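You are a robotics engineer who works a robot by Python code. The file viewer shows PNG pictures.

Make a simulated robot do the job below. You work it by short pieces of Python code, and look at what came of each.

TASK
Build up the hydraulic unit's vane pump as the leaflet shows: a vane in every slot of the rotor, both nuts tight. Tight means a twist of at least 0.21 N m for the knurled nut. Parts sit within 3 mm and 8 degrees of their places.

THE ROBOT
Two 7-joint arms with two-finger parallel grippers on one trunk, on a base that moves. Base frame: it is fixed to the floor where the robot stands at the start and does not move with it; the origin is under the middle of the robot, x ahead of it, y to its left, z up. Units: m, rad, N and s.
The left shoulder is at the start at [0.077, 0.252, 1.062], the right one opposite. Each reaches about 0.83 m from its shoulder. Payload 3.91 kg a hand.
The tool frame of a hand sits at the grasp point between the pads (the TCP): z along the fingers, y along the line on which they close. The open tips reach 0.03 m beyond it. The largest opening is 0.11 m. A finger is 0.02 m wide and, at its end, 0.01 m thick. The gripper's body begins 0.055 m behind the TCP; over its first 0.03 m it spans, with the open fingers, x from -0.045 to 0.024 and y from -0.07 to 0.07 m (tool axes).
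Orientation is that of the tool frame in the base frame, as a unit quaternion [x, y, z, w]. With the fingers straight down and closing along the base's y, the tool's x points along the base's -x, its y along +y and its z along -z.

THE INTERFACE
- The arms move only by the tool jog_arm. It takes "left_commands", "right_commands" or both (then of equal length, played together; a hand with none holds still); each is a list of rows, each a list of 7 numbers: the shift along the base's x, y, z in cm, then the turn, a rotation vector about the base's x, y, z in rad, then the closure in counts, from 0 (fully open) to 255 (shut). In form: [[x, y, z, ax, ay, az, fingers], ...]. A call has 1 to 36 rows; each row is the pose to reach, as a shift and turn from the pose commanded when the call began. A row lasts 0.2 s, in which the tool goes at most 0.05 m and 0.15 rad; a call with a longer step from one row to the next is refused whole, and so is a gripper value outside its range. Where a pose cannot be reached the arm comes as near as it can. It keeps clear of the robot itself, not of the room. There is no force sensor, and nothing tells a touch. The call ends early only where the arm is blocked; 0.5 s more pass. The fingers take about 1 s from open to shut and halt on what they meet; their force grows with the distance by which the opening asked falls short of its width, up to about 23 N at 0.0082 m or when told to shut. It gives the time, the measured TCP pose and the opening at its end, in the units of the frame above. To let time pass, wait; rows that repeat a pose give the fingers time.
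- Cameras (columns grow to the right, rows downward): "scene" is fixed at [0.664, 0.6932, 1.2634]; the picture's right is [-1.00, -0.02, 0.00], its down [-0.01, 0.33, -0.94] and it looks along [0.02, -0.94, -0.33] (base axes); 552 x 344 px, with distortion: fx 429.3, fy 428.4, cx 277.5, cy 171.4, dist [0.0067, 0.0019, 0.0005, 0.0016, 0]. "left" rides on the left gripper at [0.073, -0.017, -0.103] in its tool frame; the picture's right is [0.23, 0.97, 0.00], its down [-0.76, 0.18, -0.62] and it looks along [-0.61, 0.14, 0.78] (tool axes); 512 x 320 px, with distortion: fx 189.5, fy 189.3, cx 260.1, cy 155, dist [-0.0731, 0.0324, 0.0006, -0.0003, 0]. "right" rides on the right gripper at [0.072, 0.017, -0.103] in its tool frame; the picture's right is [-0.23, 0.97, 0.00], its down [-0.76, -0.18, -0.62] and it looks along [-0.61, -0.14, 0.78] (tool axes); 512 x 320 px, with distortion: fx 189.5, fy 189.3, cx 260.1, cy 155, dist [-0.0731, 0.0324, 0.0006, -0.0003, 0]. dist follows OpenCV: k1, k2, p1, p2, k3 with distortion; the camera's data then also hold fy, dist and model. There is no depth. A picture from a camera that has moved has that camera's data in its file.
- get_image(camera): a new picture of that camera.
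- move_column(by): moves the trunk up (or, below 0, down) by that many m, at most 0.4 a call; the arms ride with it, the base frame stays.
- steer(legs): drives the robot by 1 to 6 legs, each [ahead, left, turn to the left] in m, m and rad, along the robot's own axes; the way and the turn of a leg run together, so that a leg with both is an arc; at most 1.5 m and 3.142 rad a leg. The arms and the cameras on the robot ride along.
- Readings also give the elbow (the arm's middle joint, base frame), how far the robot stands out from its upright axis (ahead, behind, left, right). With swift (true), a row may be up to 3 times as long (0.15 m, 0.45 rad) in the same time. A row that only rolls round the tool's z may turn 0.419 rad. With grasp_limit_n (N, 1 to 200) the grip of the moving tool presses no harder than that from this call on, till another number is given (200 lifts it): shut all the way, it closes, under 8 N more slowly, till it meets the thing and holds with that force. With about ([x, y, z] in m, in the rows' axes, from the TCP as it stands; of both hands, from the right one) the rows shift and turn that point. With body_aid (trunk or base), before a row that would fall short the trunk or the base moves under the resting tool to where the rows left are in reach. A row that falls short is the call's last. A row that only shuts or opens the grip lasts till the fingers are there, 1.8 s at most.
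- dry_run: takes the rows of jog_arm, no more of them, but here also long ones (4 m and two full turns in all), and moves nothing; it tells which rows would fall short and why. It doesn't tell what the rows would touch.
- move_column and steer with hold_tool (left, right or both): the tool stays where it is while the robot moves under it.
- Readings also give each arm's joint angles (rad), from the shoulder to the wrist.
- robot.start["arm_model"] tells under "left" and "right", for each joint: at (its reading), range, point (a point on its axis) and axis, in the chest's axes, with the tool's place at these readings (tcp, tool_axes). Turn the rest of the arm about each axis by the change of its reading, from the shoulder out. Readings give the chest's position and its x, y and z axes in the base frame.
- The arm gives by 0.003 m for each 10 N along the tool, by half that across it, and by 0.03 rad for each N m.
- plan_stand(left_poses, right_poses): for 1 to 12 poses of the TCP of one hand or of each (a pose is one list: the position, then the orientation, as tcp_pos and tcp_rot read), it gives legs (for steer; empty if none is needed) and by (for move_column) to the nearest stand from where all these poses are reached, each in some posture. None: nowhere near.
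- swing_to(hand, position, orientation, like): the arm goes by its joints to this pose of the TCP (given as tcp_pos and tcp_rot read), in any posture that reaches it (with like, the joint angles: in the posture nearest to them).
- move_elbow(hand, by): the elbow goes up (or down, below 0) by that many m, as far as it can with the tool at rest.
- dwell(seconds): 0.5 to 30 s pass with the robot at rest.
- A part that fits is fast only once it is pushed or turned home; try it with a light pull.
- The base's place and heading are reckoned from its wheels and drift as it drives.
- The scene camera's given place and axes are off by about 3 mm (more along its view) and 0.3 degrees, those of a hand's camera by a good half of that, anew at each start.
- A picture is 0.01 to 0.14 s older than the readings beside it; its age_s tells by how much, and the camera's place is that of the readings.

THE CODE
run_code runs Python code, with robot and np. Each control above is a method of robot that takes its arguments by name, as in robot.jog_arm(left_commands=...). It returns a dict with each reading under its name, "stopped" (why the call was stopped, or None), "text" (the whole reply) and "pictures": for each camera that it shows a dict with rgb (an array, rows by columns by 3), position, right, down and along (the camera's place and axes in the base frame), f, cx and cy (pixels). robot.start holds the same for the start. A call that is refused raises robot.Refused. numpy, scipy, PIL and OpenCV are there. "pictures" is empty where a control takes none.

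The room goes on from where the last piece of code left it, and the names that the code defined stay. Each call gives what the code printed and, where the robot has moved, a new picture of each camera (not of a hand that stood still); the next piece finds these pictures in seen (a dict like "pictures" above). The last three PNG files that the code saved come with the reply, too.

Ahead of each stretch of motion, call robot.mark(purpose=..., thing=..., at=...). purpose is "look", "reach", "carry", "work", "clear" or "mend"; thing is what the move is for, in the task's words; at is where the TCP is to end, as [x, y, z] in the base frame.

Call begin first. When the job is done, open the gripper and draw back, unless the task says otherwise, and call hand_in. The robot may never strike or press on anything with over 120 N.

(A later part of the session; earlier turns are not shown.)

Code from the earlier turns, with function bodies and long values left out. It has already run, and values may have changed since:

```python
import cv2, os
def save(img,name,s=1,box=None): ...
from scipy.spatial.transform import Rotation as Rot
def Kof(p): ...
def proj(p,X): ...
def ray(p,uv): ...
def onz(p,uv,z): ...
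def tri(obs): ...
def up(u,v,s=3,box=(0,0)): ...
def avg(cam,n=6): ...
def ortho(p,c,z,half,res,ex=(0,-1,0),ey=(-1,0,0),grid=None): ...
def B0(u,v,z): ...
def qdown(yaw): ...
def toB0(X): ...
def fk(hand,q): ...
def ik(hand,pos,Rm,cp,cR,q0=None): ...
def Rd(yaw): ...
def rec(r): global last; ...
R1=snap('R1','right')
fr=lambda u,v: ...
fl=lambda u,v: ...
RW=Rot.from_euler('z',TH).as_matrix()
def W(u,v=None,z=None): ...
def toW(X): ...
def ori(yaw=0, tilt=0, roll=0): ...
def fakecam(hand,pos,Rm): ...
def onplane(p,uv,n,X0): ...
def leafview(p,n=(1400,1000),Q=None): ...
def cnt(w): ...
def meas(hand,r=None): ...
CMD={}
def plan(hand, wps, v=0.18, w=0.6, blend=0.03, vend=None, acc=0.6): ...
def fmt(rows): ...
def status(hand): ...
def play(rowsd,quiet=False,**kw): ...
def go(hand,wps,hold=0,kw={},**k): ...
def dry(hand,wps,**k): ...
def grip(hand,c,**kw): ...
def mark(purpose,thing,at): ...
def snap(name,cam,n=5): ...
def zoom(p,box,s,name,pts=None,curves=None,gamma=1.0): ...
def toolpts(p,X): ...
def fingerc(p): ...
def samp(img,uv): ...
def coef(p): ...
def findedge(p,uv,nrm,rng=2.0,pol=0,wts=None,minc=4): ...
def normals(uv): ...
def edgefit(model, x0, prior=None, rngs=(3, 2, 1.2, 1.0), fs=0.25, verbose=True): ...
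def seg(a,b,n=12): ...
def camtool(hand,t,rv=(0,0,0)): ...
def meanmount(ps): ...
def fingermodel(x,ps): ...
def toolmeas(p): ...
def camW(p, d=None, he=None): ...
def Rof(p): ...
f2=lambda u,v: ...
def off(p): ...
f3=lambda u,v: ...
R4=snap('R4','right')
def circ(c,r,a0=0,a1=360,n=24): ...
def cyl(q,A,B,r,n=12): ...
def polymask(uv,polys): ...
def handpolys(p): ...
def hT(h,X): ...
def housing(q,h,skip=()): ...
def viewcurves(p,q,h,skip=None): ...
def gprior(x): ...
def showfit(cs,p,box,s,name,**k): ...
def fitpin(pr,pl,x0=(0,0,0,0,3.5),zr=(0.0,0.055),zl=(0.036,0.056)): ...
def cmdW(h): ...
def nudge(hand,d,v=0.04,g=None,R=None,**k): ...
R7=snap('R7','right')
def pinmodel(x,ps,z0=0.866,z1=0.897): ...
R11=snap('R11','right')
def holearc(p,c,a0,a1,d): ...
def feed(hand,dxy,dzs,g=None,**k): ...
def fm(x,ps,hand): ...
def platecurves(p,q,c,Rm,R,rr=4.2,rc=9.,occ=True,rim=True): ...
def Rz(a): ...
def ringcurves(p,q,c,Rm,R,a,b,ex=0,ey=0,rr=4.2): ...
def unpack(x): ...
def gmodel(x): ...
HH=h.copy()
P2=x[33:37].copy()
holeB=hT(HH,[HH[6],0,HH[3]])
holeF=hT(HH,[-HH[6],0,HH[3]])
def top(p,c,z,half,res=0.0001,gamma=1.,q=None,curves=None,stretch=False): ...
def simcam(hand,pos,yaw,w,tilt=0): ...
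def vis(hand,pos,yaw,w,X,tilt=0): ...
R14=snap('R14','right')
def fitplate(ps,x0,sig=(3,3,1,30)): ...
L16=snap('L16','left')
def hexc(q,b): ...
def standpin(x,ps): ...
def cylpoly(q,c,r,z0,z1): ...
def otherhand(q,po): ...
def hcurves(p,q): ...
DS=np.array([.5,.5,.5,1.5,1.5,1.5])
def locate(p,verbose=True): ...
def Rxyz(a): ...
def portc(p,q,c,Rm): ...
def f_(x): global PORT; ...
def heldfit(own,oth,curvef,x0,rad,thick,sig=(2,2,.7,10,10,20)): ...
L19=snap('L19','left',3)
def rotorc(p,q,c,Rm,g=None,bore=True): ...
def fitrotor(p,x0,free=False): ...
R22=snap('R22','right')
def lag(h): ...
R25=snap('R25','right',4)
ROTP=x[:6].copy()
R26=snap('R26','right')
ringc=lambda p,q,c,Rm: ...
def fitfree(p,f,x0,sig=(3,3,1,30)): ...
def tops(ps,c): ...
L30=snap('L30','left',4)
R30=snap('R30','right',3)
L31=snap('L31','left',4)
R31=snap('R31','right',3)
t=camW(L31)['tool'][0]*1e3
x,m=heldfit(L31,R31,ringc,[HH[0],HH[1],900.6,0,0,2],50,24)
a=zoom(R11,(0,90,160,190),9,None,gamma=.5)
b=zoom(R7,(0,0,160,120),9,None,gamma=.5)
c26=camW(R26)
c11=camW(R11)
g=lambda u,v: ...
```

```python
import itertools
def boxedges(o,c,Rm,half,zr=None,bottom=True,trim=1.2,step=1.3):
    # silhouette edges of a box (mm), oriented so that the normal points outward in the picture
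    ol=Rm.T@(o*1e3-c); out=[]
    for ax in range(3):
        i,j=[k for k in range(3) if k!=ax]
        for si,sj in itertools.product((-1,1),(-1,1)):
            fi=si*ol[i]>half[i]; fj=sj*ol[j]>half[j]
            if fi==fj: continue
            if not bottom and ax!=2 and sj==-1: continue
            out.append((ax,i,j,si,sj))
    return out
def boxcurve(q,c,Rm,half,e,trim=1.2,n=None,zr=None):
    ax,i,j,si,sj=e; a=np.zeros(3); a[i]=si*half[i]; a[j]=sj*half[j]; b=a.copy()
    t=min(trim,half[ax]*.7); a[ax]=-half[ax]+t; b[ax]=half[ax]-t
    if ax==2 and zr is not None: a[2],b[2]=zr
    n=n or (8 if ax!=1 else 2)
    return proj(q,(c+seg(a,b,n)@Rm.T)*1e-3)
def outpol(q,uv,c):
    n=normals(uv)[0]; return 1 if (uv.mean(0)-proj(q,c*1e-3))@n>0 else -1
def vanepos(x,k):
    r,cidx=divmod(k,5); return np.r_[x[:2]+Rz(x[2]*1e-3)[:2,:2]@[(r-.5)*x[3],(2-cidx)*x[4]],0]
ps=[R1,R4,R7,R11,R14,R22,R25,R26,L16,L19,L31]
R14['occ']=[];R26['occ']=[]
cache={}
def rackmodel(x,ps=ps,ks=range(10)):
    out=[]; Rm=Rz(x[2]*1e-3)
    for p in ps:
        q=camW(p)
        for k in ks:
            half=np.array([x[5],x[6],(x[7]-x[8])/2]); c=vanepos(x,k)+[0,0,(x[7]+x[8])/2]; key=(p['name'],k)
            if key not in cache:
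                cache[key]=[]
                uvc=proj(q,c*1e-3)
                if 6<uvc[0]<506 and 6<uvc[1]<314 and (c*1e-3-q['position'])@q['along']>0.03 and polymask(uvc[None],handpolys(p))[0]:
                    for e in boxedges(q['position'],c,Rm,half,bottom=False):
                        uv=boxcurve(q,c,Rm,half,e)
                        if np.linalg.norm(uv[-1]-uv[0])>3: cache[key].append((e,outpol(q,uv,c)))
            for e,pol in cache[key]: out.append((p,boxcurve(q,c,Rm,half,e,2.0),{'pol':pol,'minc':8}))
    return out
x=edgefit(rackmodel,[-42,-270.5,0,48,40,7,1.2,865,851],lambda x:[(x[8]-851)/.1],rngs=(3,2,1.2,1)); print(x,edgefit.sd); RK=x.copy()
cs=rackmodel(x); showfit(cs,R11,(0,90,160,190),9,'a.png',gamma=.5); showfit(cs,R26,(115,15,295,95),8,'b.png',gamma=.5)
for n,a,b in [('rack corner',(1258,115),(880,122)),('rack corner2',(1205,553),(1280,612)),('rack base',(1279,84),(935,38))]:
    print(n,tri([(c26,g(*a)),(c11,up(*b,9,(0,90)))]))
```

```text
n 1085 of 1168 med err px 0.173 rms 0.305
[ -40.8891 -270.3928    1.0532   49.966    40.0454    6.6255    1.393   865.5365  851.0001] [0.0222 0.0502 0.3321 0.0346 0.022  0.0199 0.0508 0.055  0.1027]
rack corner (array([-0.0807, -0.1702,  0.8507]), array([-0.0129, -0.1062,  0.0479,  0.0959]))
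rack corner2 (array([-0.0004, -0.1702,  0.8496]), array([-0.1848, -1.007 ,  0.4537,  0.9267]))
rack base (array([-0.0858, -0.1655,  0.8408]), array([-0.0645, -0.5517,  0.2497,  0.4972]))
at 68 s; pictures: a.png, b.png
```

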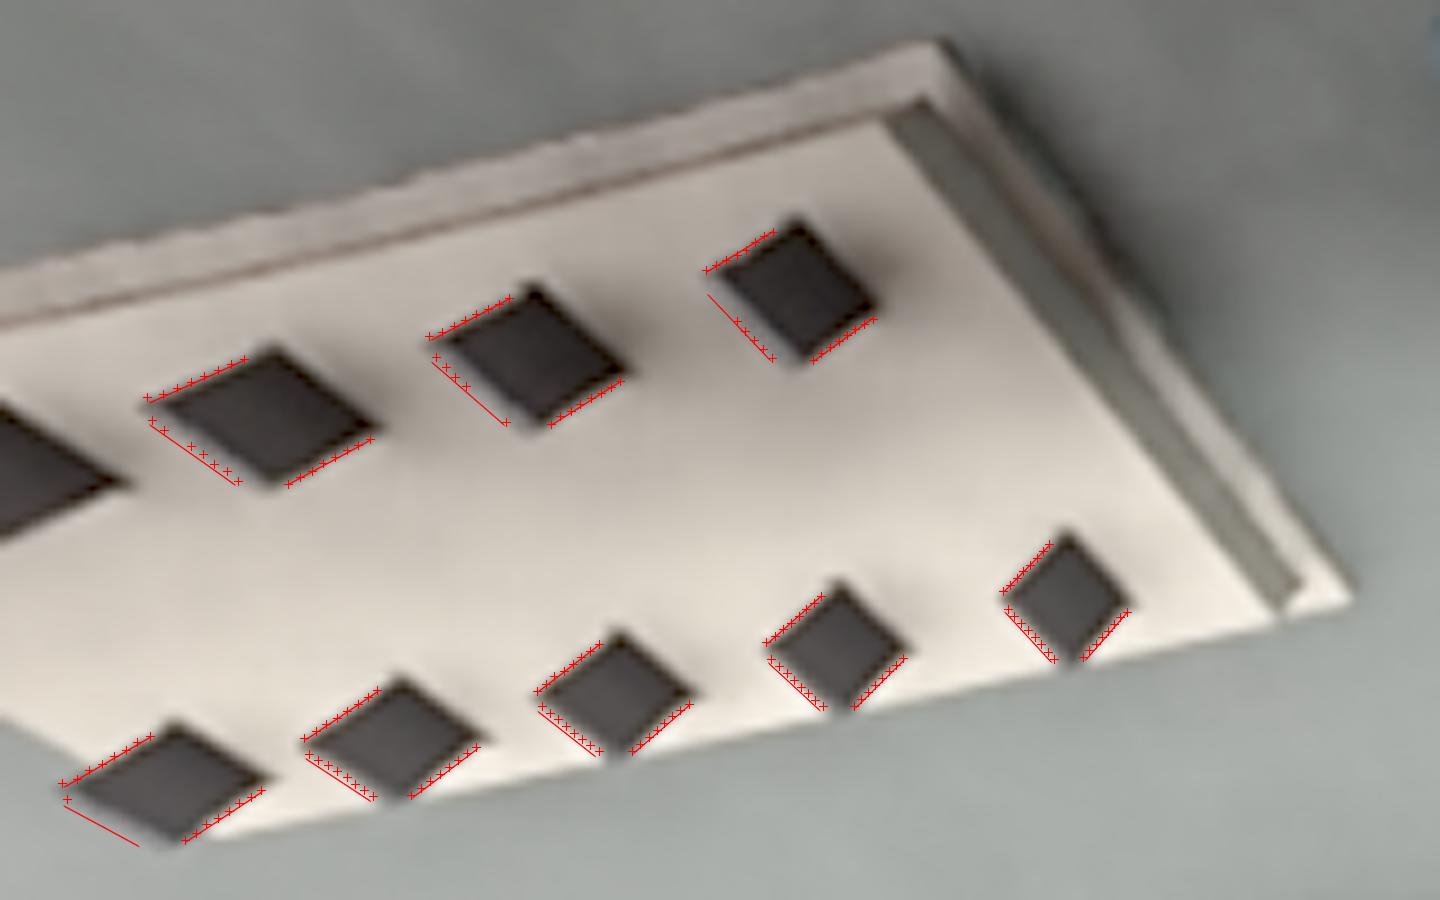

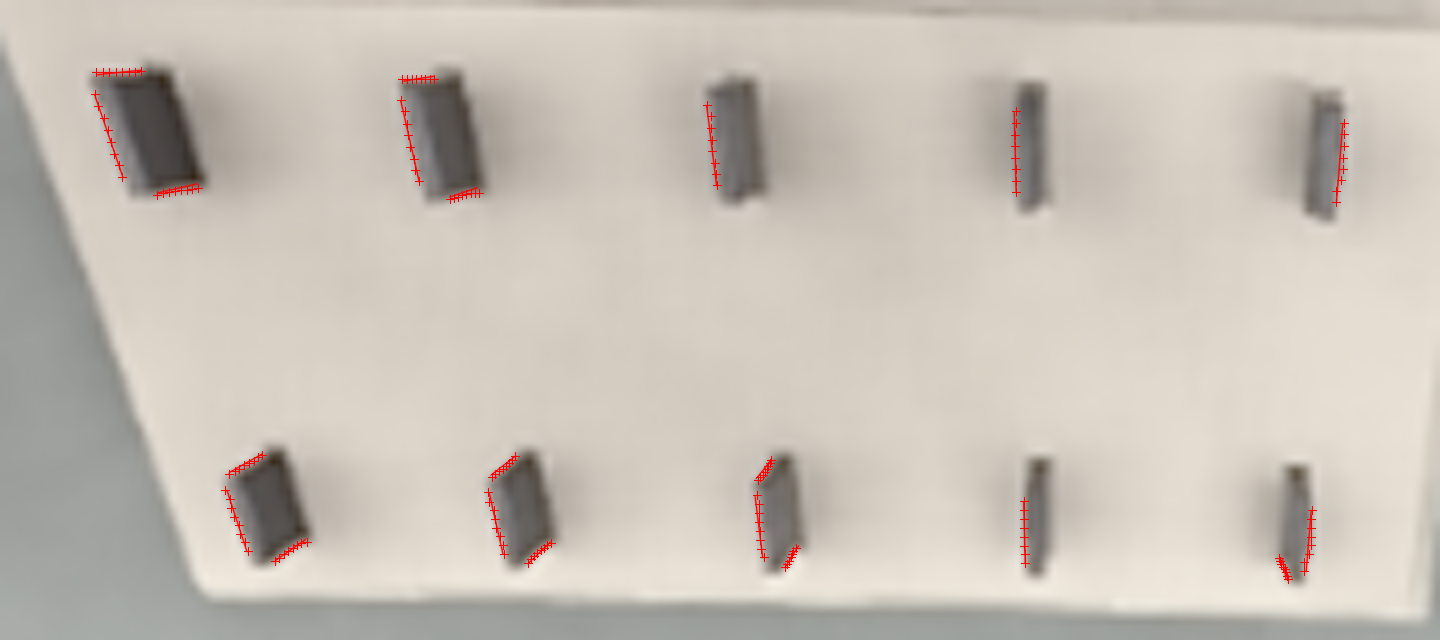

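```python
mark('clear','cam ring',[P2[0]*1e-3,P2[1]*1e-3,0.95])
play({'left':np.array([np.r_[0,0,0.002,0,0,0,255],np.r_[0,0,0.002,0,0,0,0]])},quiet=True)
c=cmdW('left')
rl=plan('left',[([c[0],c[1],0.975],None,0,0.12),([-0.02,0.13,0.98],None,0),([P2[0]*1e-3+.001,P2[1]*1e-3,0.945],ori(-25),0)],acc=0.4)
k=5; vp=vanepos(RK,k)*1e-3
rr=plan('right',[([vp[0],vp[1],0.925],ori(0),cnt(0.014),0.09),([vp[0],vp[1],0.903],None,None,0.06)],acc=0.4,w=0.4)
mark('reach','vane 1',[vp[0],vp[1],0.8875])
play({'right':rr,'left':rl})
def seerack(name,left):
    p=snap(name,'right',3); p['occ']=[]; q=camW(p); Rm=Rz(RK[2]*1e-3)
    def rk(q):
        out=[]
        for a,b in (((-40,-96),(-40,96)),((40,-96),(40,96)),((-37,100),(37,100)),((-37,-100),(37,-100))):
            X=(np.r_[RK[:2],850.5]+seg([*a,0],[*b,0],30)@Rm.T)*1e-3; out.append(proj(q,X))
        return out
    mk=[polymask(uv,handpolys(p)) for uv in rk(q)]
    def m(d):
        p['d']=d; return rackmodel(RK,[p],left)+[(p,uv,{'mask':k_,'w':.5}) for uv,k_ in zip(rk(camW(p)),mk)]
    p['d']=edgefit(m,np.zeros(6),lambda d:d/DS,rngs=(2.5,1.5,1.0)); print('tool',(camW(p)['tool'][0]*1e3).round(2),'cmd-tool',(off(p)*1e3).round(2),edgefit.sd[:3].round(2))
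    return p,m
p,m=seerack('V0a',range(10))
showfit(m(p['d']),p,(0,0,400,200),4,'a.png',gamma=.6)
q=camW(p); zoom(p,(235,85,285,150),14,'b.png',gamma=.5,curves=[proj(q,(vanepos(RK,k)+np.array([[a,b,865.5] for a,b in((-6.6,-1.3),(-6.6,1.3),(6.6,1.3),(6.6,-1.3),(-6.6,-1.3))]))*1e-3)])
```

```text
right t 71.5 tcpW [-0.0163 -0.1909  0.9029] meas-cmd mm [-0.3 -0.6 -0.1] rot mrad [-1.2  3.8  5.8] w 0.0139 q [2.143, 0.77, -1.506, 2.08, -1.522, 1.632, -1.824] 
left t 71.5 tcpW [-0.0615  0.3493  0.9435] meas-cmd mm [-0.6 -0.6 -1.5] rot mrad [-2.  -0.2 -4.9] w 0.11 q [2.136, 1.353, -1.356, 2.168, 1.7, -1.751, 0.379] 
n 331 of 360 med err px 0.127 rms 0.213
tool [ -16.83 -191.13  903.11] cmd-tool [ 0.84  0.85 -0.11] [0.06 0.04 0.1 ]
at 72 s; pictures: scene, right, left, a.png, b.png
```

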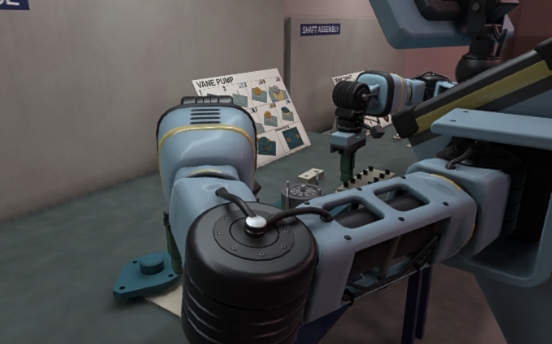

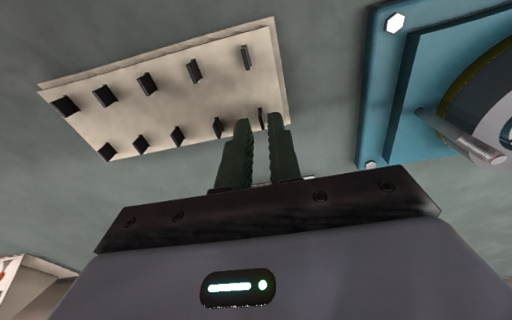

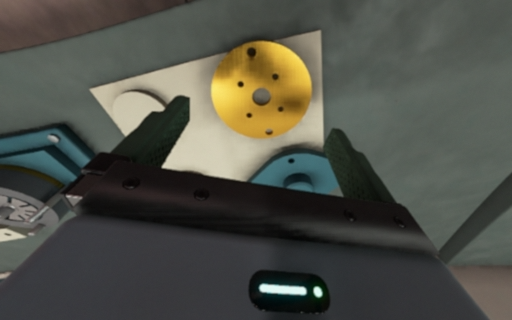

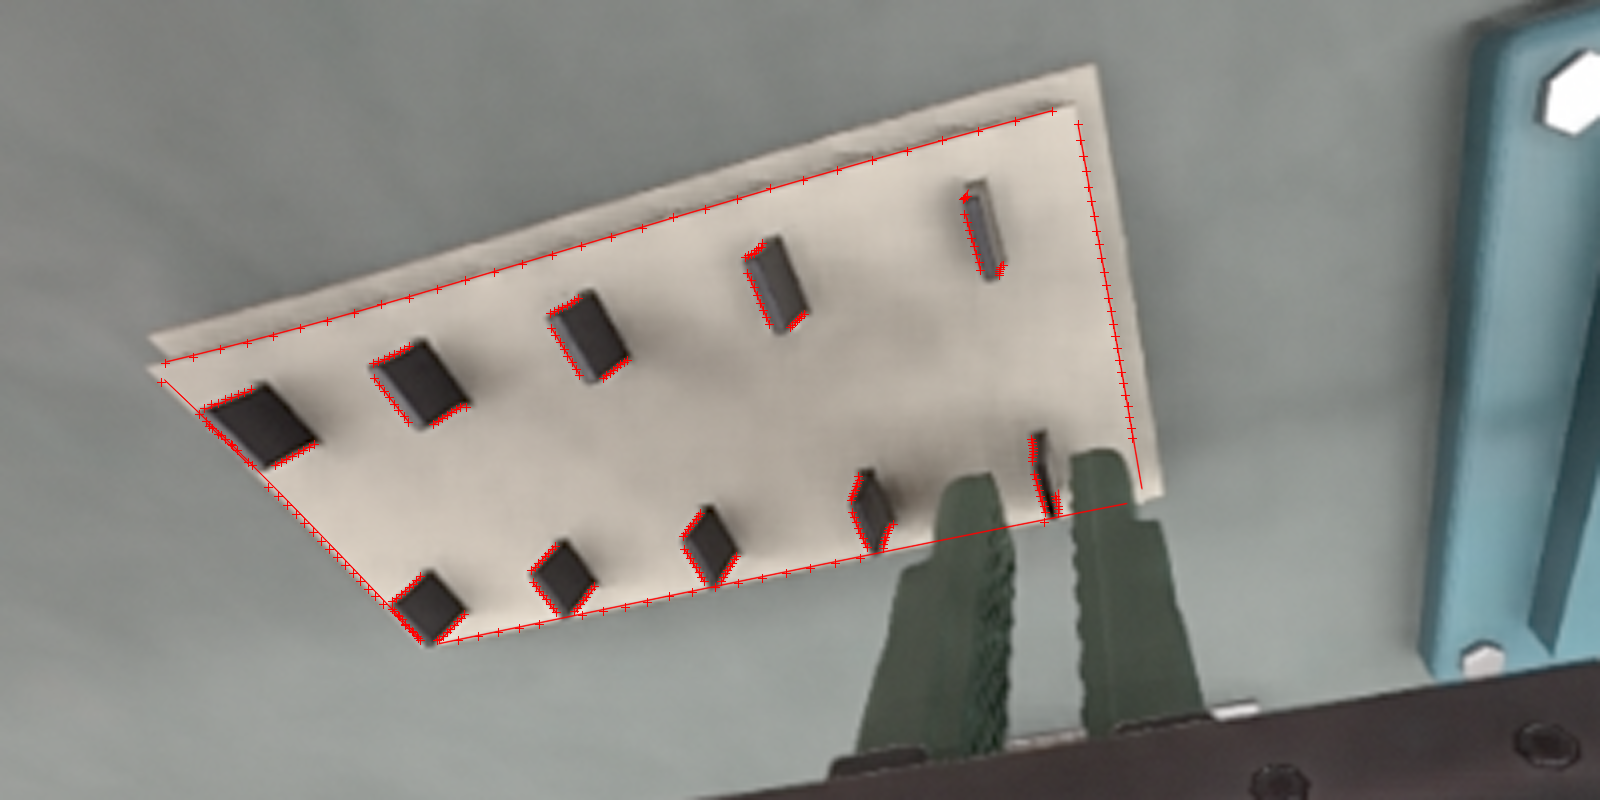

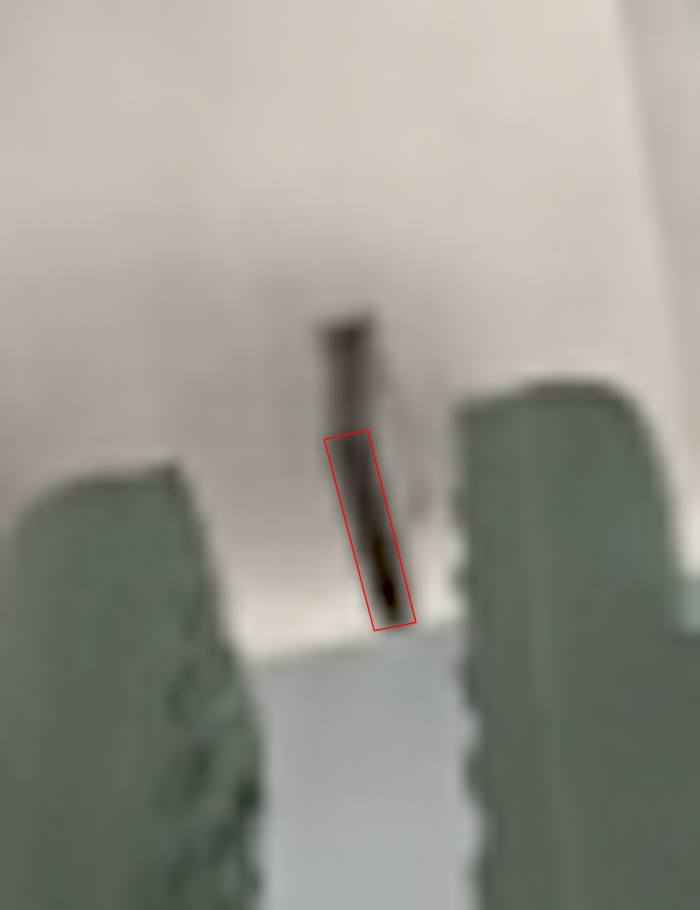

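```python
nudge('right',[0.4,0.4,-15.5],v=0.05)
p,m=seerack('V0b',range(10))
print('vane - tool',vanepos(RK,k)[:2]-camW(p)['tool'][0][:2]*1e3)
grip('right',255)
p2,m=seerack('V0c',[j for j in range(10) if j!=k])
print('vane - tool',vanepos(RK,k)[:2]-camW(p2)['tool'][0][:2]*1e3)
save(np.hstack([zoom(pp,(235,95,285,160),14,None,gamma=.5) for pp in (p,p2)]),'a.png')
```

```text
right t 72.4 tcpW [-0.0157 -0.1901  0.8868] meas-cmd mm [-0.1 -0.2 -0.7] rot mrad [-3.7  5.2  5.8] w 0.0139 q [2.114, 0.764, -1.522, 2.079, -1.559, 1.611, -1.822] 
n 319 of 360 med err px 0.116 rms 0.204
tool [ -16.42 -189.84  887.25] cmd-tool [ 0.82 -0.03  0.25] [0.04 0.03 0.09]
vane - tool [ 0.4247 -0.4317]
right t 73.0 tcpW [-0.0157 -0.1901  0.8868] meas-cmd mm [-0.1 -0.2 -0.7] rot mrad [-1.2  3.8 -4.3] w 0.0022 q [2.114, 0.766, -1.522, 2.079, -1.559, 1.611, -1.813] 
n 315 of 336 med err px 0.107 rms 0.203
tool [ -16.45 -189.94  887.38] cmd-tool [0.86 0.07 0.12] [0.04 0.03 0.08]
vane - tool [ 0.455 -0.335]
at 73 s; pictures: scene, right, a.png
```

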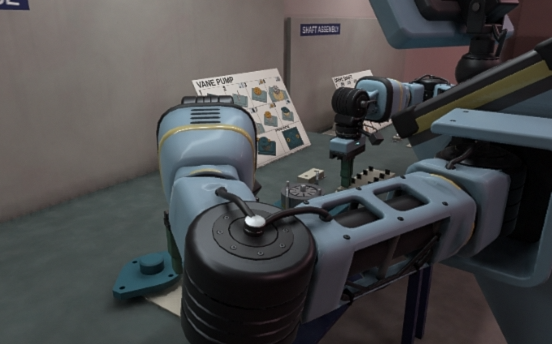

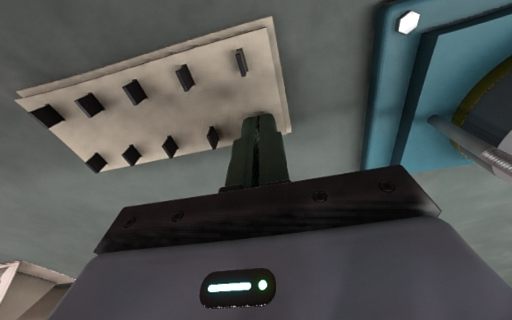

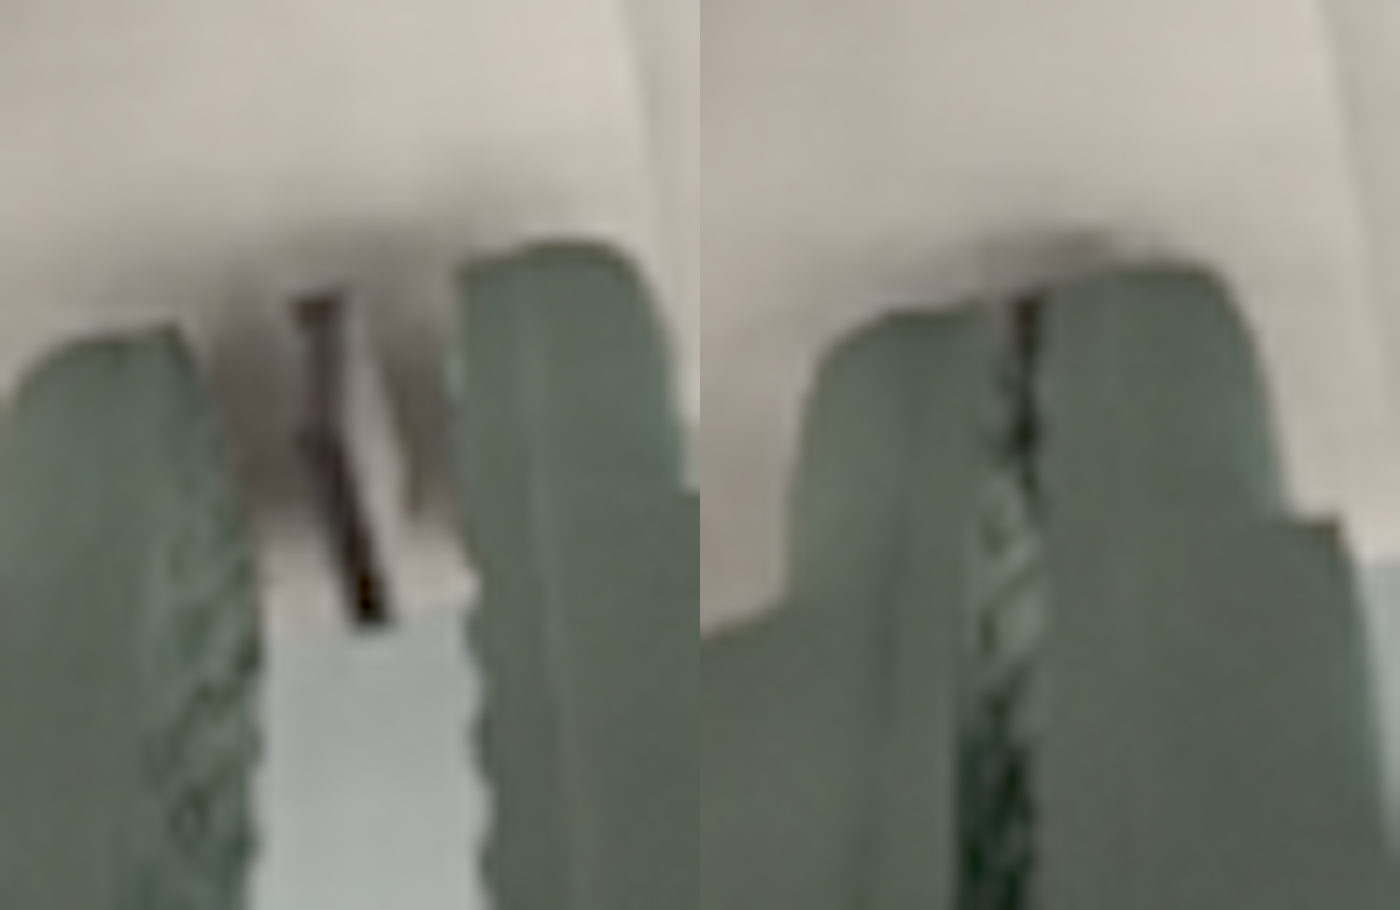

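```python
STACK=[(HH[:2]*1e-3,.0505,.868,.901),(holeF,.004,.876,.915),(holeB,.004,.876,.915)]
RS=23.3; VB=45.7; Y0=0.1
ROTX=np.array([ROTP[0],ROTP[1],900.4,ROTP[5]])
def slotpos(phi,rx=None):
    rx=ROTX if rx is None else rx; a=np.radians(phi)+rx[3]*1e-3; return rx[:2]+RS*np.array([np.cos(a),np.sin(a)])
def slotyaw(phi): return (phi+90)%180-90
def carry(phi,vx,zh=6.5):
    c=cmdW('right'); yaw=slotyaw(phi)+np.degrees(ROTX[3]*1e-3); Rt=RW.T@ori(yaw)
    t=(slotpos(phi)-(Rt@[vx,Y0,0])[:2]+OFFC)*1e-3; z=(900.4+VB+zh)*1e-3
    mark('carry','vane',[t[0],t[1],0.932])
    mid=np.array([c[0]*.7+t[0]*.3,min(c[1]+0.06,-0.135),0.975])
    wps=[([c[0],c[1],0.905],None,None,0.06),([c[0],c[1]+.005,0.93],None,None,0.14),(mid,ori(yaw*.25),None),([t[0]*.8+c[0]*.2,min(t[1]-0.02,-0.045),0.988],ori(yaw*.8),None),([t[0],t[1],0.976],ori(yaw),None,0.1),([t[0],t[1],z],None,None,0.05)]
    rows=plan('right',wps,acc=0.4,w=0.65); 
    pts=toW(CMD['right'][0]+rows[:,:3]); d=np.hypot(pts[:,0]+.001,pts[:,1]+.064); near=d<0.022
    if near.any(): assert pts[near,2].min()-VB*1e-3>0.934,pts
    return play({'right':rows})
OFFC=np.array([0.2,0.0])
def seeslot(name,phi,vx,n=4,show=None):
    global ROTX
    p=snap(name,'right',n); q=camW(p); pos,Rt=q['tool']
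    own=[cv2.convexHull(np.float32(proj(q,pos+np.array([[a,b,z] for a in(-.008,.008) for b in(-.002,.002) for z in(.02,.047)])@Rt.T)))[:,0]]
    posts=[cylpoly(q,holeF,.004,.9,.915),cylpoly(q,holeB,.004,.9,.915),cylpoly(q,HH[:2]*1e-3,.0065,.9,.915)]+[cylpoly(q,hT(HH,[0,s*64,0]),.004,.9,.931) for s in(-1,1)]
    p['occ']=own+[cylpoly(q,*s) for s in STACK]; locate(p,False); p['occ']=own+posts; p.pop('pm',None)
    def m(x):
        q=camW(p,x[3:9]); return hcurves(p,q)+[(a,b,dict(c,pol=0) if False else c) for a,b,c in rotorc(p,q,np.r_[x[:2],900.4]*1e-3,Rz(x[2]*1e-3),bore=False)]
    x0=np.r_[ROTX[:2],ROTX[3],p['d']]
    x=edgefit(m,x0,lambda x:np.r_[(x[:3]-x0[:3])/[1,1,30],x[3:]/DS],rngs=(1.5,1.2,1),verbose=False); p['d']=x[3:9]; ROTX=np.array([x[0],x[1],900.4,x[2]])
    nrot=sum(o[2].sum() for (a,b,c),o in zip(m(x),edgefit.ob) if 'name' not in c)
    pos,Rt=camW(p)['tool']; tip=pos*1e3+Rt@[vx,Y0,VB]; e=slotpos(phi)-tip[:2]
    a=np.radians(phi)+x[2]*1e-3; er=np.array([np.cos(a),np.sin(a)]); et=np.array([-er[1],er[0]])
    dy=np.degrees((np.arctan2(Rt[1,0],Rt[0,0])-a+np.pi/2)%np.pi-np.pi/2)
    print(name,'rotor',x[:3].round(2),'n',nrot,'| need radial %.2f lateral %.2f | gap %.2f yawerr %.2f'%(e@er,e@et,tip[2]-900.4,dy),'cmd-tool',(off(p)*1e3).round(2))
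    p['fit']=(m(x),list(edgefit.ob))
    return p,e,er,et,tip[2]-900.4
def vanebox(p,vx):
    q=camW(p); pos,Rt=q['tool']
    return [proj(q,pos+np.array([[vx+6.5,Y0-1.25,22],[vx+6.5,Y0-1.25,VB],[vx+6.5,Y0+1.25,VB],[vx+6.5,Y0+1.25,22]])@Rt.T*1e-3)]
vx=-0.45; phi=342
carry(phi,vx)
p,e,er,et,gap=seeslot('V0d',phi,vx)
showfit(p['fit'][0],p,(170,20,350,180),6,'a.png',gamma=.6)
save(np.hstack([zoom(p,(245,92,275,132),22,None,gamma=.5,curves=vanebox(p,vx)),zoom(p,(245,92,275,132),22,None,gamma=.5)]),'b.png')
```

```text
right t 75.9 tcpW [ 0.0198 -0.0069  0.9519] meas-cmd mm [-0.7  0.2 -0.7] rot mrad [-4.  -0.6 -1.8] w 0.0022 q [2.248, 0.194, -1.492, 1.604, -1.45, 1.67, -1.4] 
V0d rotor [-1.27  0.19 -0.91] n 185 | need radial 0.07 lateral 0.24 | gap 5.98 yawerr 0.17 cmd-tool [0.21 0.   0.52]
at 76 s; pictures: scene, right, a.png, b.png
```

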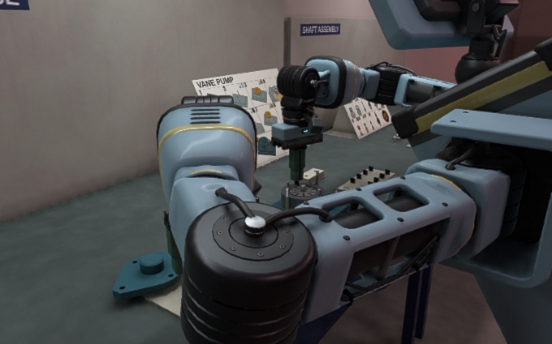

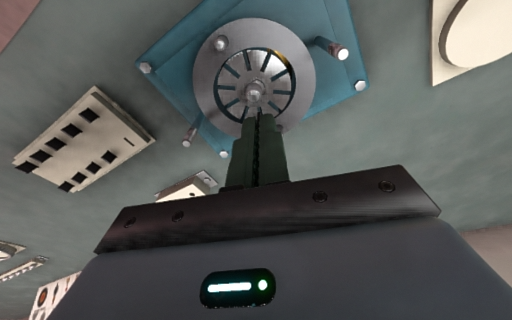

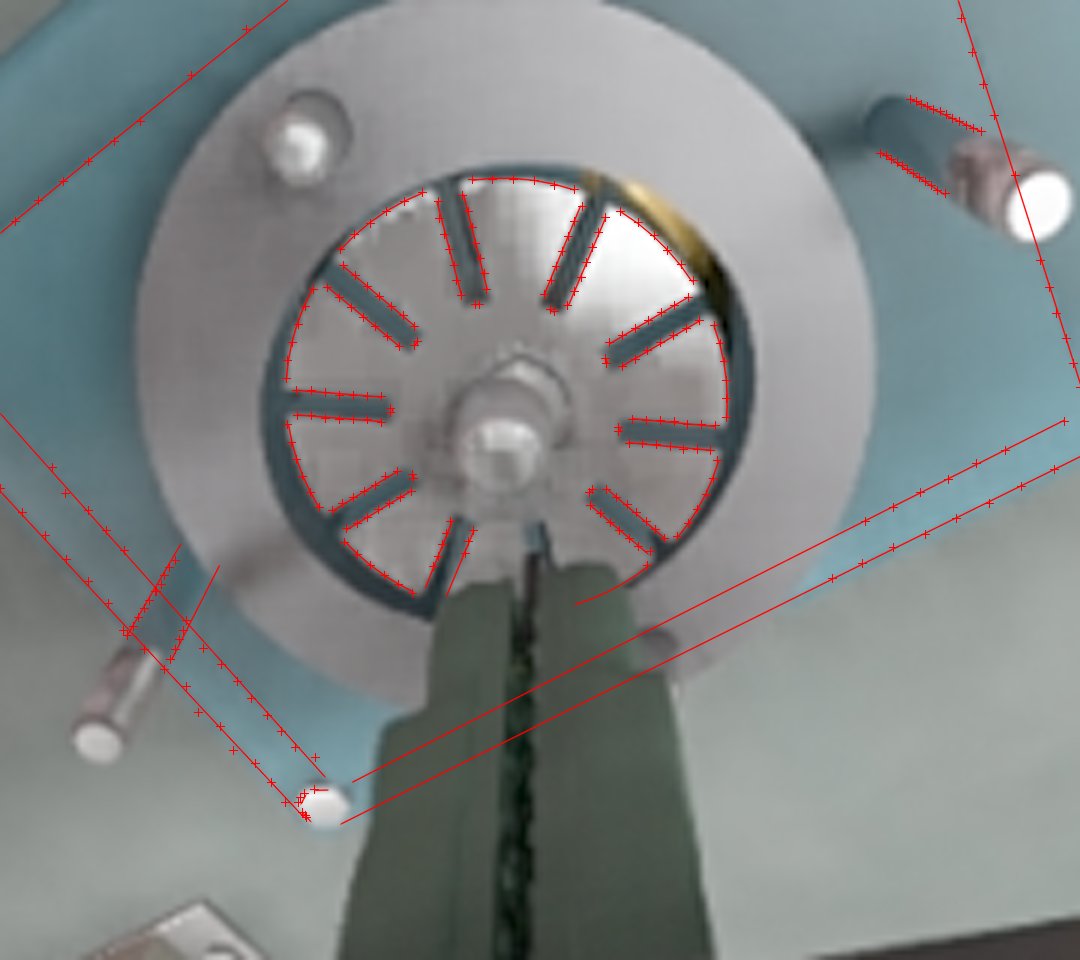

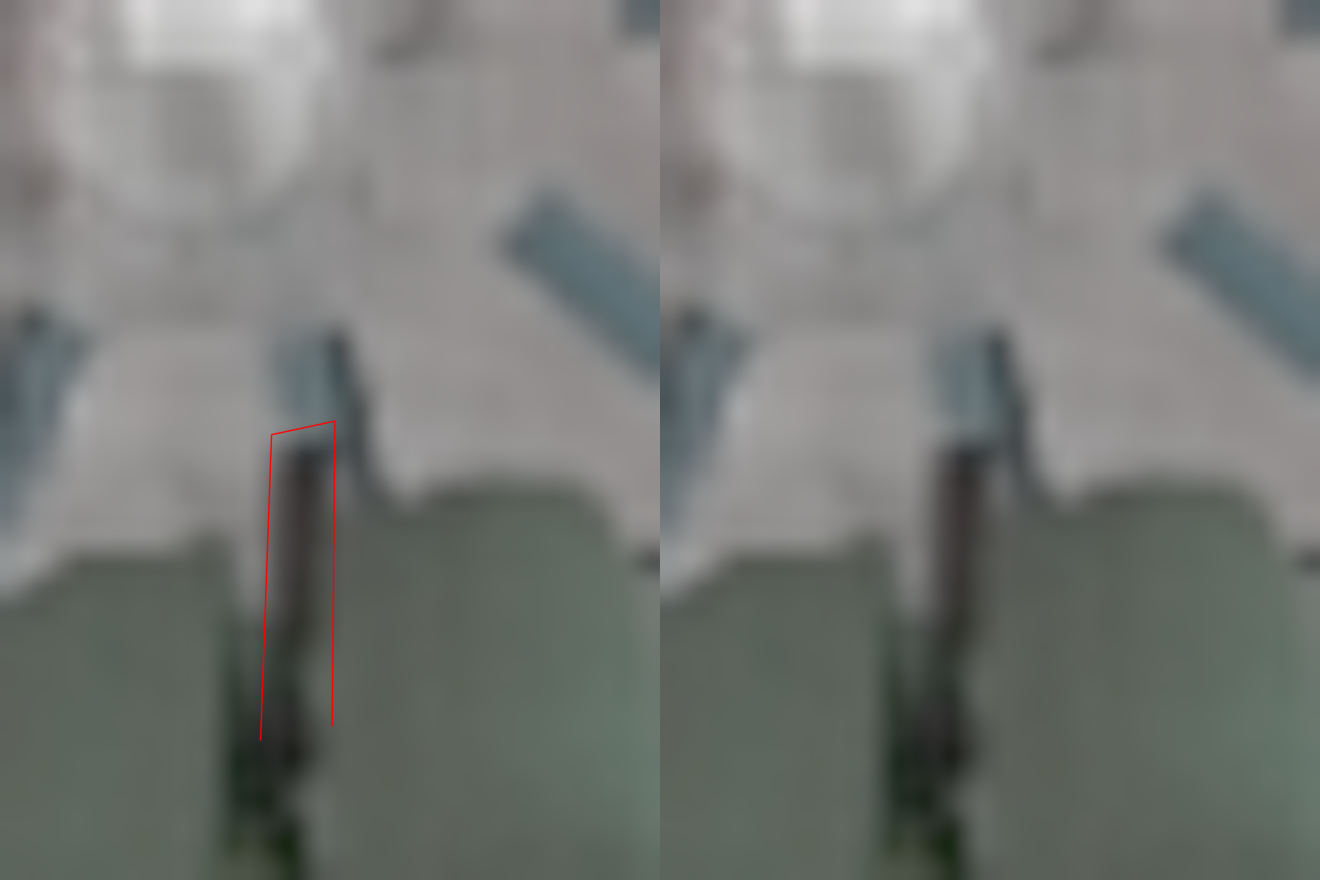

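```python
feed('right',e*0.8,[-2.2,-4.5])
p,e,er,et,gap=seeslot('V0e',phi,vx)
if abs(e@et)<0.25:
    feed('right',e*0.7,[-1,-2.5,-4.5])
    p2,e,er,et,gap=seeslot('V0f',phi,vx)
    save(np.hstack([zoom(pp,(245,92,275,132),22,None,gamma=.5) for pp in (p,p2)]),'b.png')
```

```text
right t 76.5 tcpW [ 0.0197 -0.0063  0.9478] meas-cmd mm [-0.9  0.6 -0.3] rot mrad [-4.  -0.6 -1.8] w 0.0022 q [2.243, 0.194, -1.496, 1.606, -1.456, 1.665, -1.4] 
V0e rotor [-1.29  0.16  0.42] n 181 | need radial 0.05 lateral 0.13 | gap 2.44 yawerr 0.13 cmd-tool [ 0.29  0.06 -0.44]
right t 77.4 tcpW [ 0.0191 -0.0065  0.9441] meas-cmd mm [-1.5  0.4  0.5] rot mrad [-4.  -0.6 -1.8] w 0.0022 q [2.236, 0.195, -1.501, 1.609, -1.464, 1.658, -1.398] 
V0f rotor [-1.32  0.17  0.01] n 173 | need radial 0.06 lateral 0.08 | gap -2.50 yawerr 0.15 cmd-tool [0.38 0.1  0.  ]
at 77 s; pictures: scene, right, b.png
```

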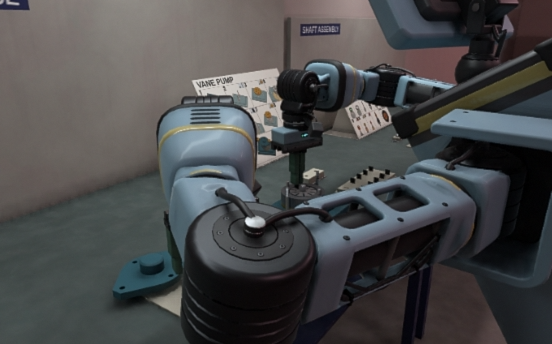

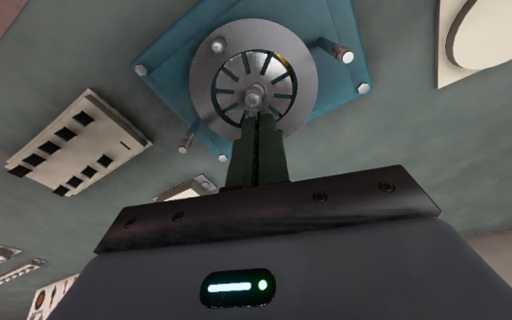

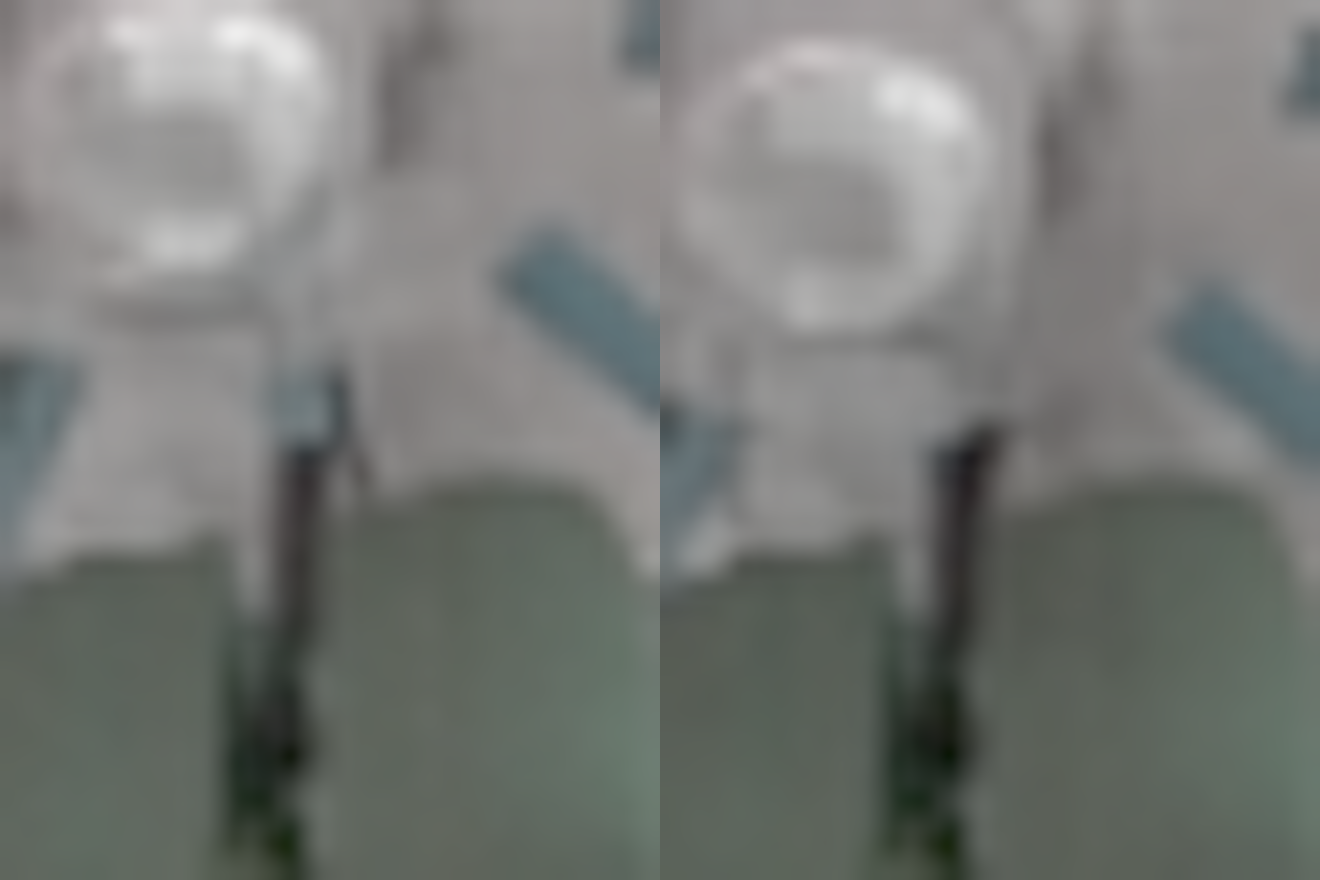

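```python
feed('right',[0,0],[-4,-8.5,-11.3])
p1,e,er,et,gap=seeslot('V0g',phi,vx,3)
mark('clear','vane',cmdW('right')+[0,0,0.05])
grip('right',cnt(0.012))
p2=snap('V0h','right',3)
save(np.hstack([zoom(pp,(235,85,285,145),14,None,gamma=.5) for pp in (p1,p2)]),'b.png')
```

```text
right t 78.3 tcpW [ 0.0205 -0.0062  0.9324] meas-cmd mm [-0.2  0.7  0.1] rot mrad [-4.  -0.6 -1.8] w 0.0022 q [2.239, 0.197, -1.531, 1.616, -1.463, 1.628, -1.396] 
V0g rotor [-1.23  0.21  0.72] n 159 | need radial 0.36 lateral 0.15 | gap -13.80 yawerr 0.12 cmd-tool [ 0.55 -0.03 -0.  ]
right t 78.9 tcpW [ 0.0205 -0.0063  0.9324] meas-cmd mm [-0.1  0.6  0.1] rot mrad [-4.  -0.6 -1.8] w 0.0122 q [2.239, 0.197, -1.531, 1.616, -1.463, 1.628, -1.396]
at 79 s; pictures: scene, right, b.png
```

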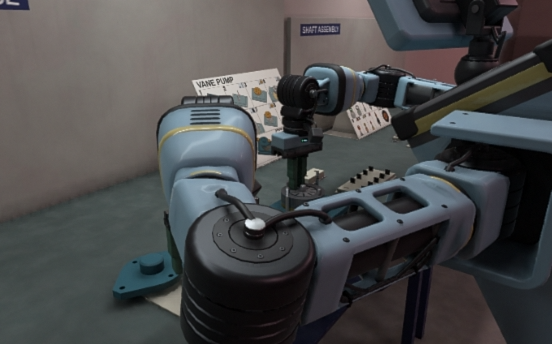

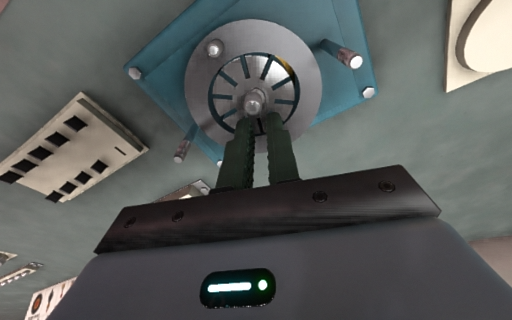

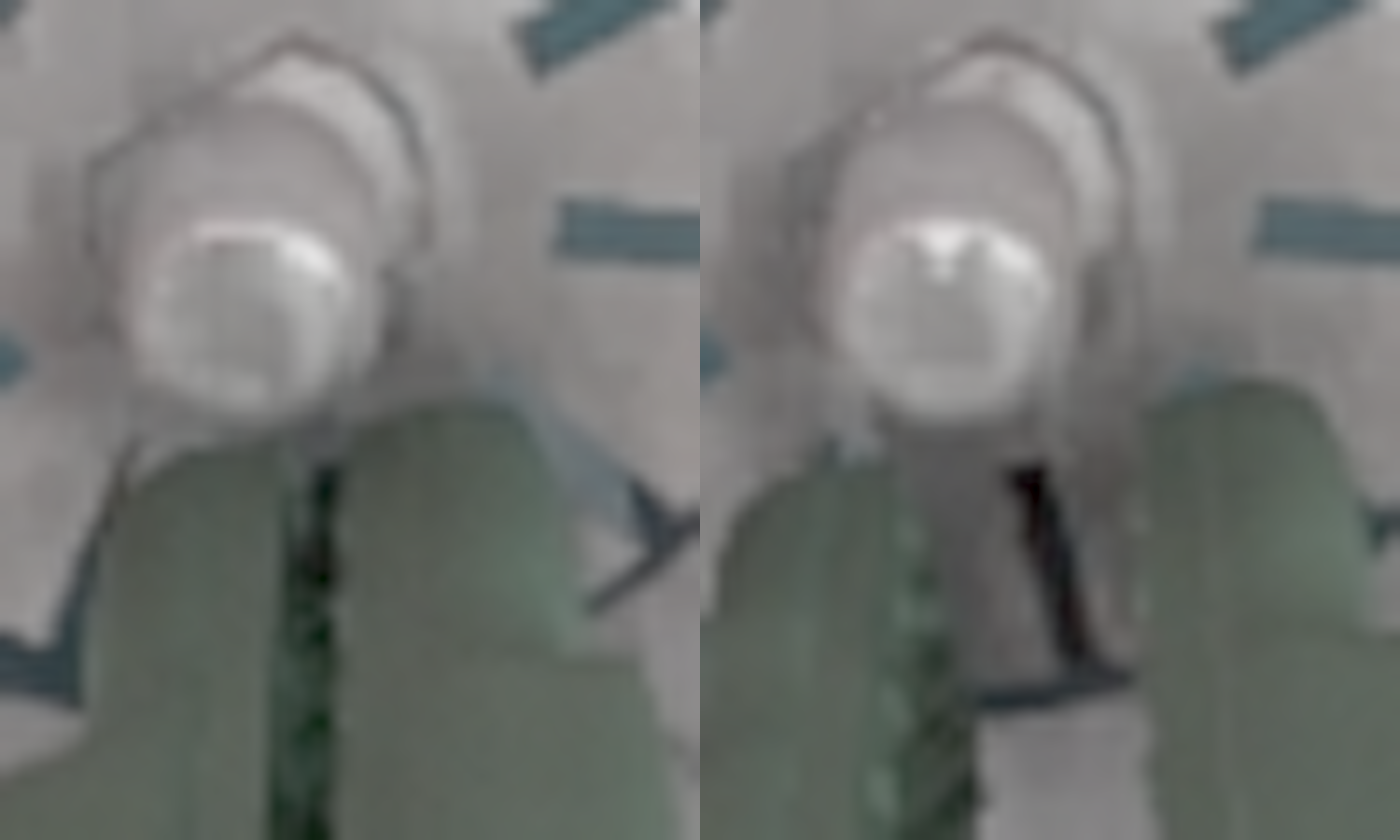

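```python
LEFT=[6,7,8,9,0,1,2,3,4]; DONE=[342]
def fetch(k,n):
    c=cmdW('right'); vp=vanepos(RK,k)*1e-3+[0.0005,0.0002,0]; y0=np.degrees(Rot.from_matrix(CMD['right'][1]@ori(0).T).as_rotvec()[2])
    mark('reach','vane %d'%n,[vp[0],vp[1],0.8875])
    wps=[([c[0],c[1],0.962],None,None,0.12),([c[0]*.8+vp[0]*.2,min(c[1]-0.02,-0.04),0.975],ori(y0*.85),None),([c[0]*.3+vp[0]*.7,min(vp[1]+0.06,-0.135),0.965],ori(y0*.25),cnt(0.014)),([vp[0],vp[1],0.92],ori(0),None),([vp[0],vp[1],0.8875],None,None,0.06)]
    rows=plan('right',wps,acc=0.4,w=0.65); pts=toW(CMD['right'][0]+rows[:,:3]); near=np.hypot(pts[:,0]+.001,pts[:,1]+.064)<0.03
    if near.any(): assert pts[near,2].min()-0.03>0.935,pts
    r=play({'right':rows},quiet=True); assert not r['stopped']
    p,m=seerack('V%da'%n,LEFT); d=vanepos(RK,k)[:2]-camW(p)['tool'][0][:2]*1e3-[0,Y0]; print('vane - tool',d.round(2))
    assert np.abs(d).max()<2.5
    cor=np.where(np.abs(d)>[1.2,0.6],d*0.7,0)
    play({'right':np.array([np.r_[RW@[cor[0]*1e-3,cor[1]*1e-3,0],0,0,0,255]]*(2 if cor.any() else 1))},quiet=True)
    LEFT.remove(k); p2,m=seerack('V%db'%n,LEFT); pos=camW(p2)['tool'][0]*1e3; d=vanepos(RK,k)[:2]-pos[:2]
    w=last['right_gripper_width']; print('gripped w',w,'vane - tool',d.round(2)); assert 0.0015<w<0.003
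    return -d[0],pos[2]-841.7,p
def place(phi,vx,n):
    r=carry(phi,vx,6.0); assert not r['stopped'] and last['right_gripper_width']>0.0015
    p0,e,er,et,gap=seeslot('V%dd'%n,phi,vx); assert np.abs(e).max()<3
    st=np.array(off(p0)[:2])*1e3
    cor=e+0.5*(OFFC-st)   # part of the first error is the arm still settling
    dz=gap-1.8; feed('right',cor,[-dz/2,-dz],quiet=True)
    for i in range(4):
        p,e,er,et,gap=seeslot('V%de%d'%(n,i),phi,vx)
        if abs(e@et)<0.25 and abs(e@er)<0.8: break
        feed('right',e*0.75,[-min(0.5,max(gap-1.0,0))]*2,quiet=True)
    else: raise Exception('not aligned')
    feed('right',e*0.6,[-1,-2.5,-gap-2.5],quiet=True)
    p1,e,er,et,gap=seeslot('V%df'%n,phi,vx,3)
    ims=[p0,p,p1]
    if gap>-1.4 or off(p1)[2]<-0.0016:
        save(np.hstack([zoom(pp,(245,92,275,132),16,None,gamma=.5) for pp in ims]),'b.png'); raise Exception('did not enter')
    dz=(camW(p1)['tool'][0][2]*1e3-932.3); feed('right',[0,0],[-dz*.35,-dz*.75,-dz],quiet=True); print('lag',round(lag('right'),2)); assert lag('right')<2.5
    mark('clear','vane %d'%n,cmdW('right')+[0,0,0.04]); grip('right',cnt(0.012),quiet=True)
    p2=snap('V%dh'%n,'right',3); DONE.append(phi)
    return np.hstack([zoom(pp,(240,88,285,140),8,None,gamma=.5) for pp in ims+[p2]])
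def cycle(k,phi):
    global VB,vx
    n=len(DONE)+1; print('--- vane',n,'slot',phi)
    vx,VB,p=fetch(k,n); im=place(phi,vx,n); return im
save(cycle(6,18),'a.png')
```

```text
--- vane 2 slot 18
n 297 of 336 med err px 0.129 rms 0.238
tool [ -16.39 -230.08  886.65] cmd-tool [ 0.94 -0.05  0.85] [0.04 0.03 0.07]
vane - tool [ 0.44 -0.35]
n 289 of 312 med err px 0.12 rms 0.214
tool [ -16.38 -230.14  886.74] cmd-tool [0.93 0.02 0.76] [0.04 0.03 0.06]
gripped w 0.002 vane - tool [ 0.43 -0.18]
right t 85.8 tcpW [0.0214 0.0074 0.9507] meas-cmd mm [ 0.7  0.2 -0.7] rot mrad [-0.9  1.8 -1.6] w 0.002 q [2.236, 0.15, -1.48, 1.564, -1.464, 1.681, -2.023] 
V2d rotor [-1.34  0.04 -0.12] n 187 | need radial -0.06 lateral 0.60 | gap 6.03 yawerr 0.01 cmd-tool [-0.    0.66 -0.03]
V2e0 rotor [-1.42  0.04 -0.58] n 184 | need radial -0.12 lateral 0.45 | gap 2.17 yawerr 0.00 cmd-tool [-0.04  0.7  -0.4 ]
V2e1 rotor [-1.39  0.02 -0.52] n 176 | need radial 0.23 lateral -0.44 | gap 0.76 yawerr 0.00 cmd-tool [0.34 0.3  0.52]
V2e2 rotor [-1.38  0.01  0.04] n 174 | need radial 0.25 lateral -0.59 | gap 0.76 yawerr -0.00 cmd-tool [ 0.64 -0.1   0.51]
V2e3 rotor [-1.37  0.03  0.05] n 181 | need radial -0.04 lateral 0.42 | gap 1.79 yawerr 0.01 cmd-tool [ 0.35  0.41 -0.51]
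Traceback (most recent call last):
  File "code57", line 41, in <module>
    save(cycle(6,18),'a.png')
         ~~~~~^^^^^^
  File "code57", line 40, in cycle
    vx,VB,p=fetch(k,n); im=place(phi,vx,n); return im
                           ~~~~~^^^^^^^^^^
  File "code57", line 27, in place
    else: raise Exception('not aligned')
          ^^^^^^^^^^^^^^^^^^^^^^^^^^^^^^
Exception: not aligned
at 89 s; pictures: scene, right
```

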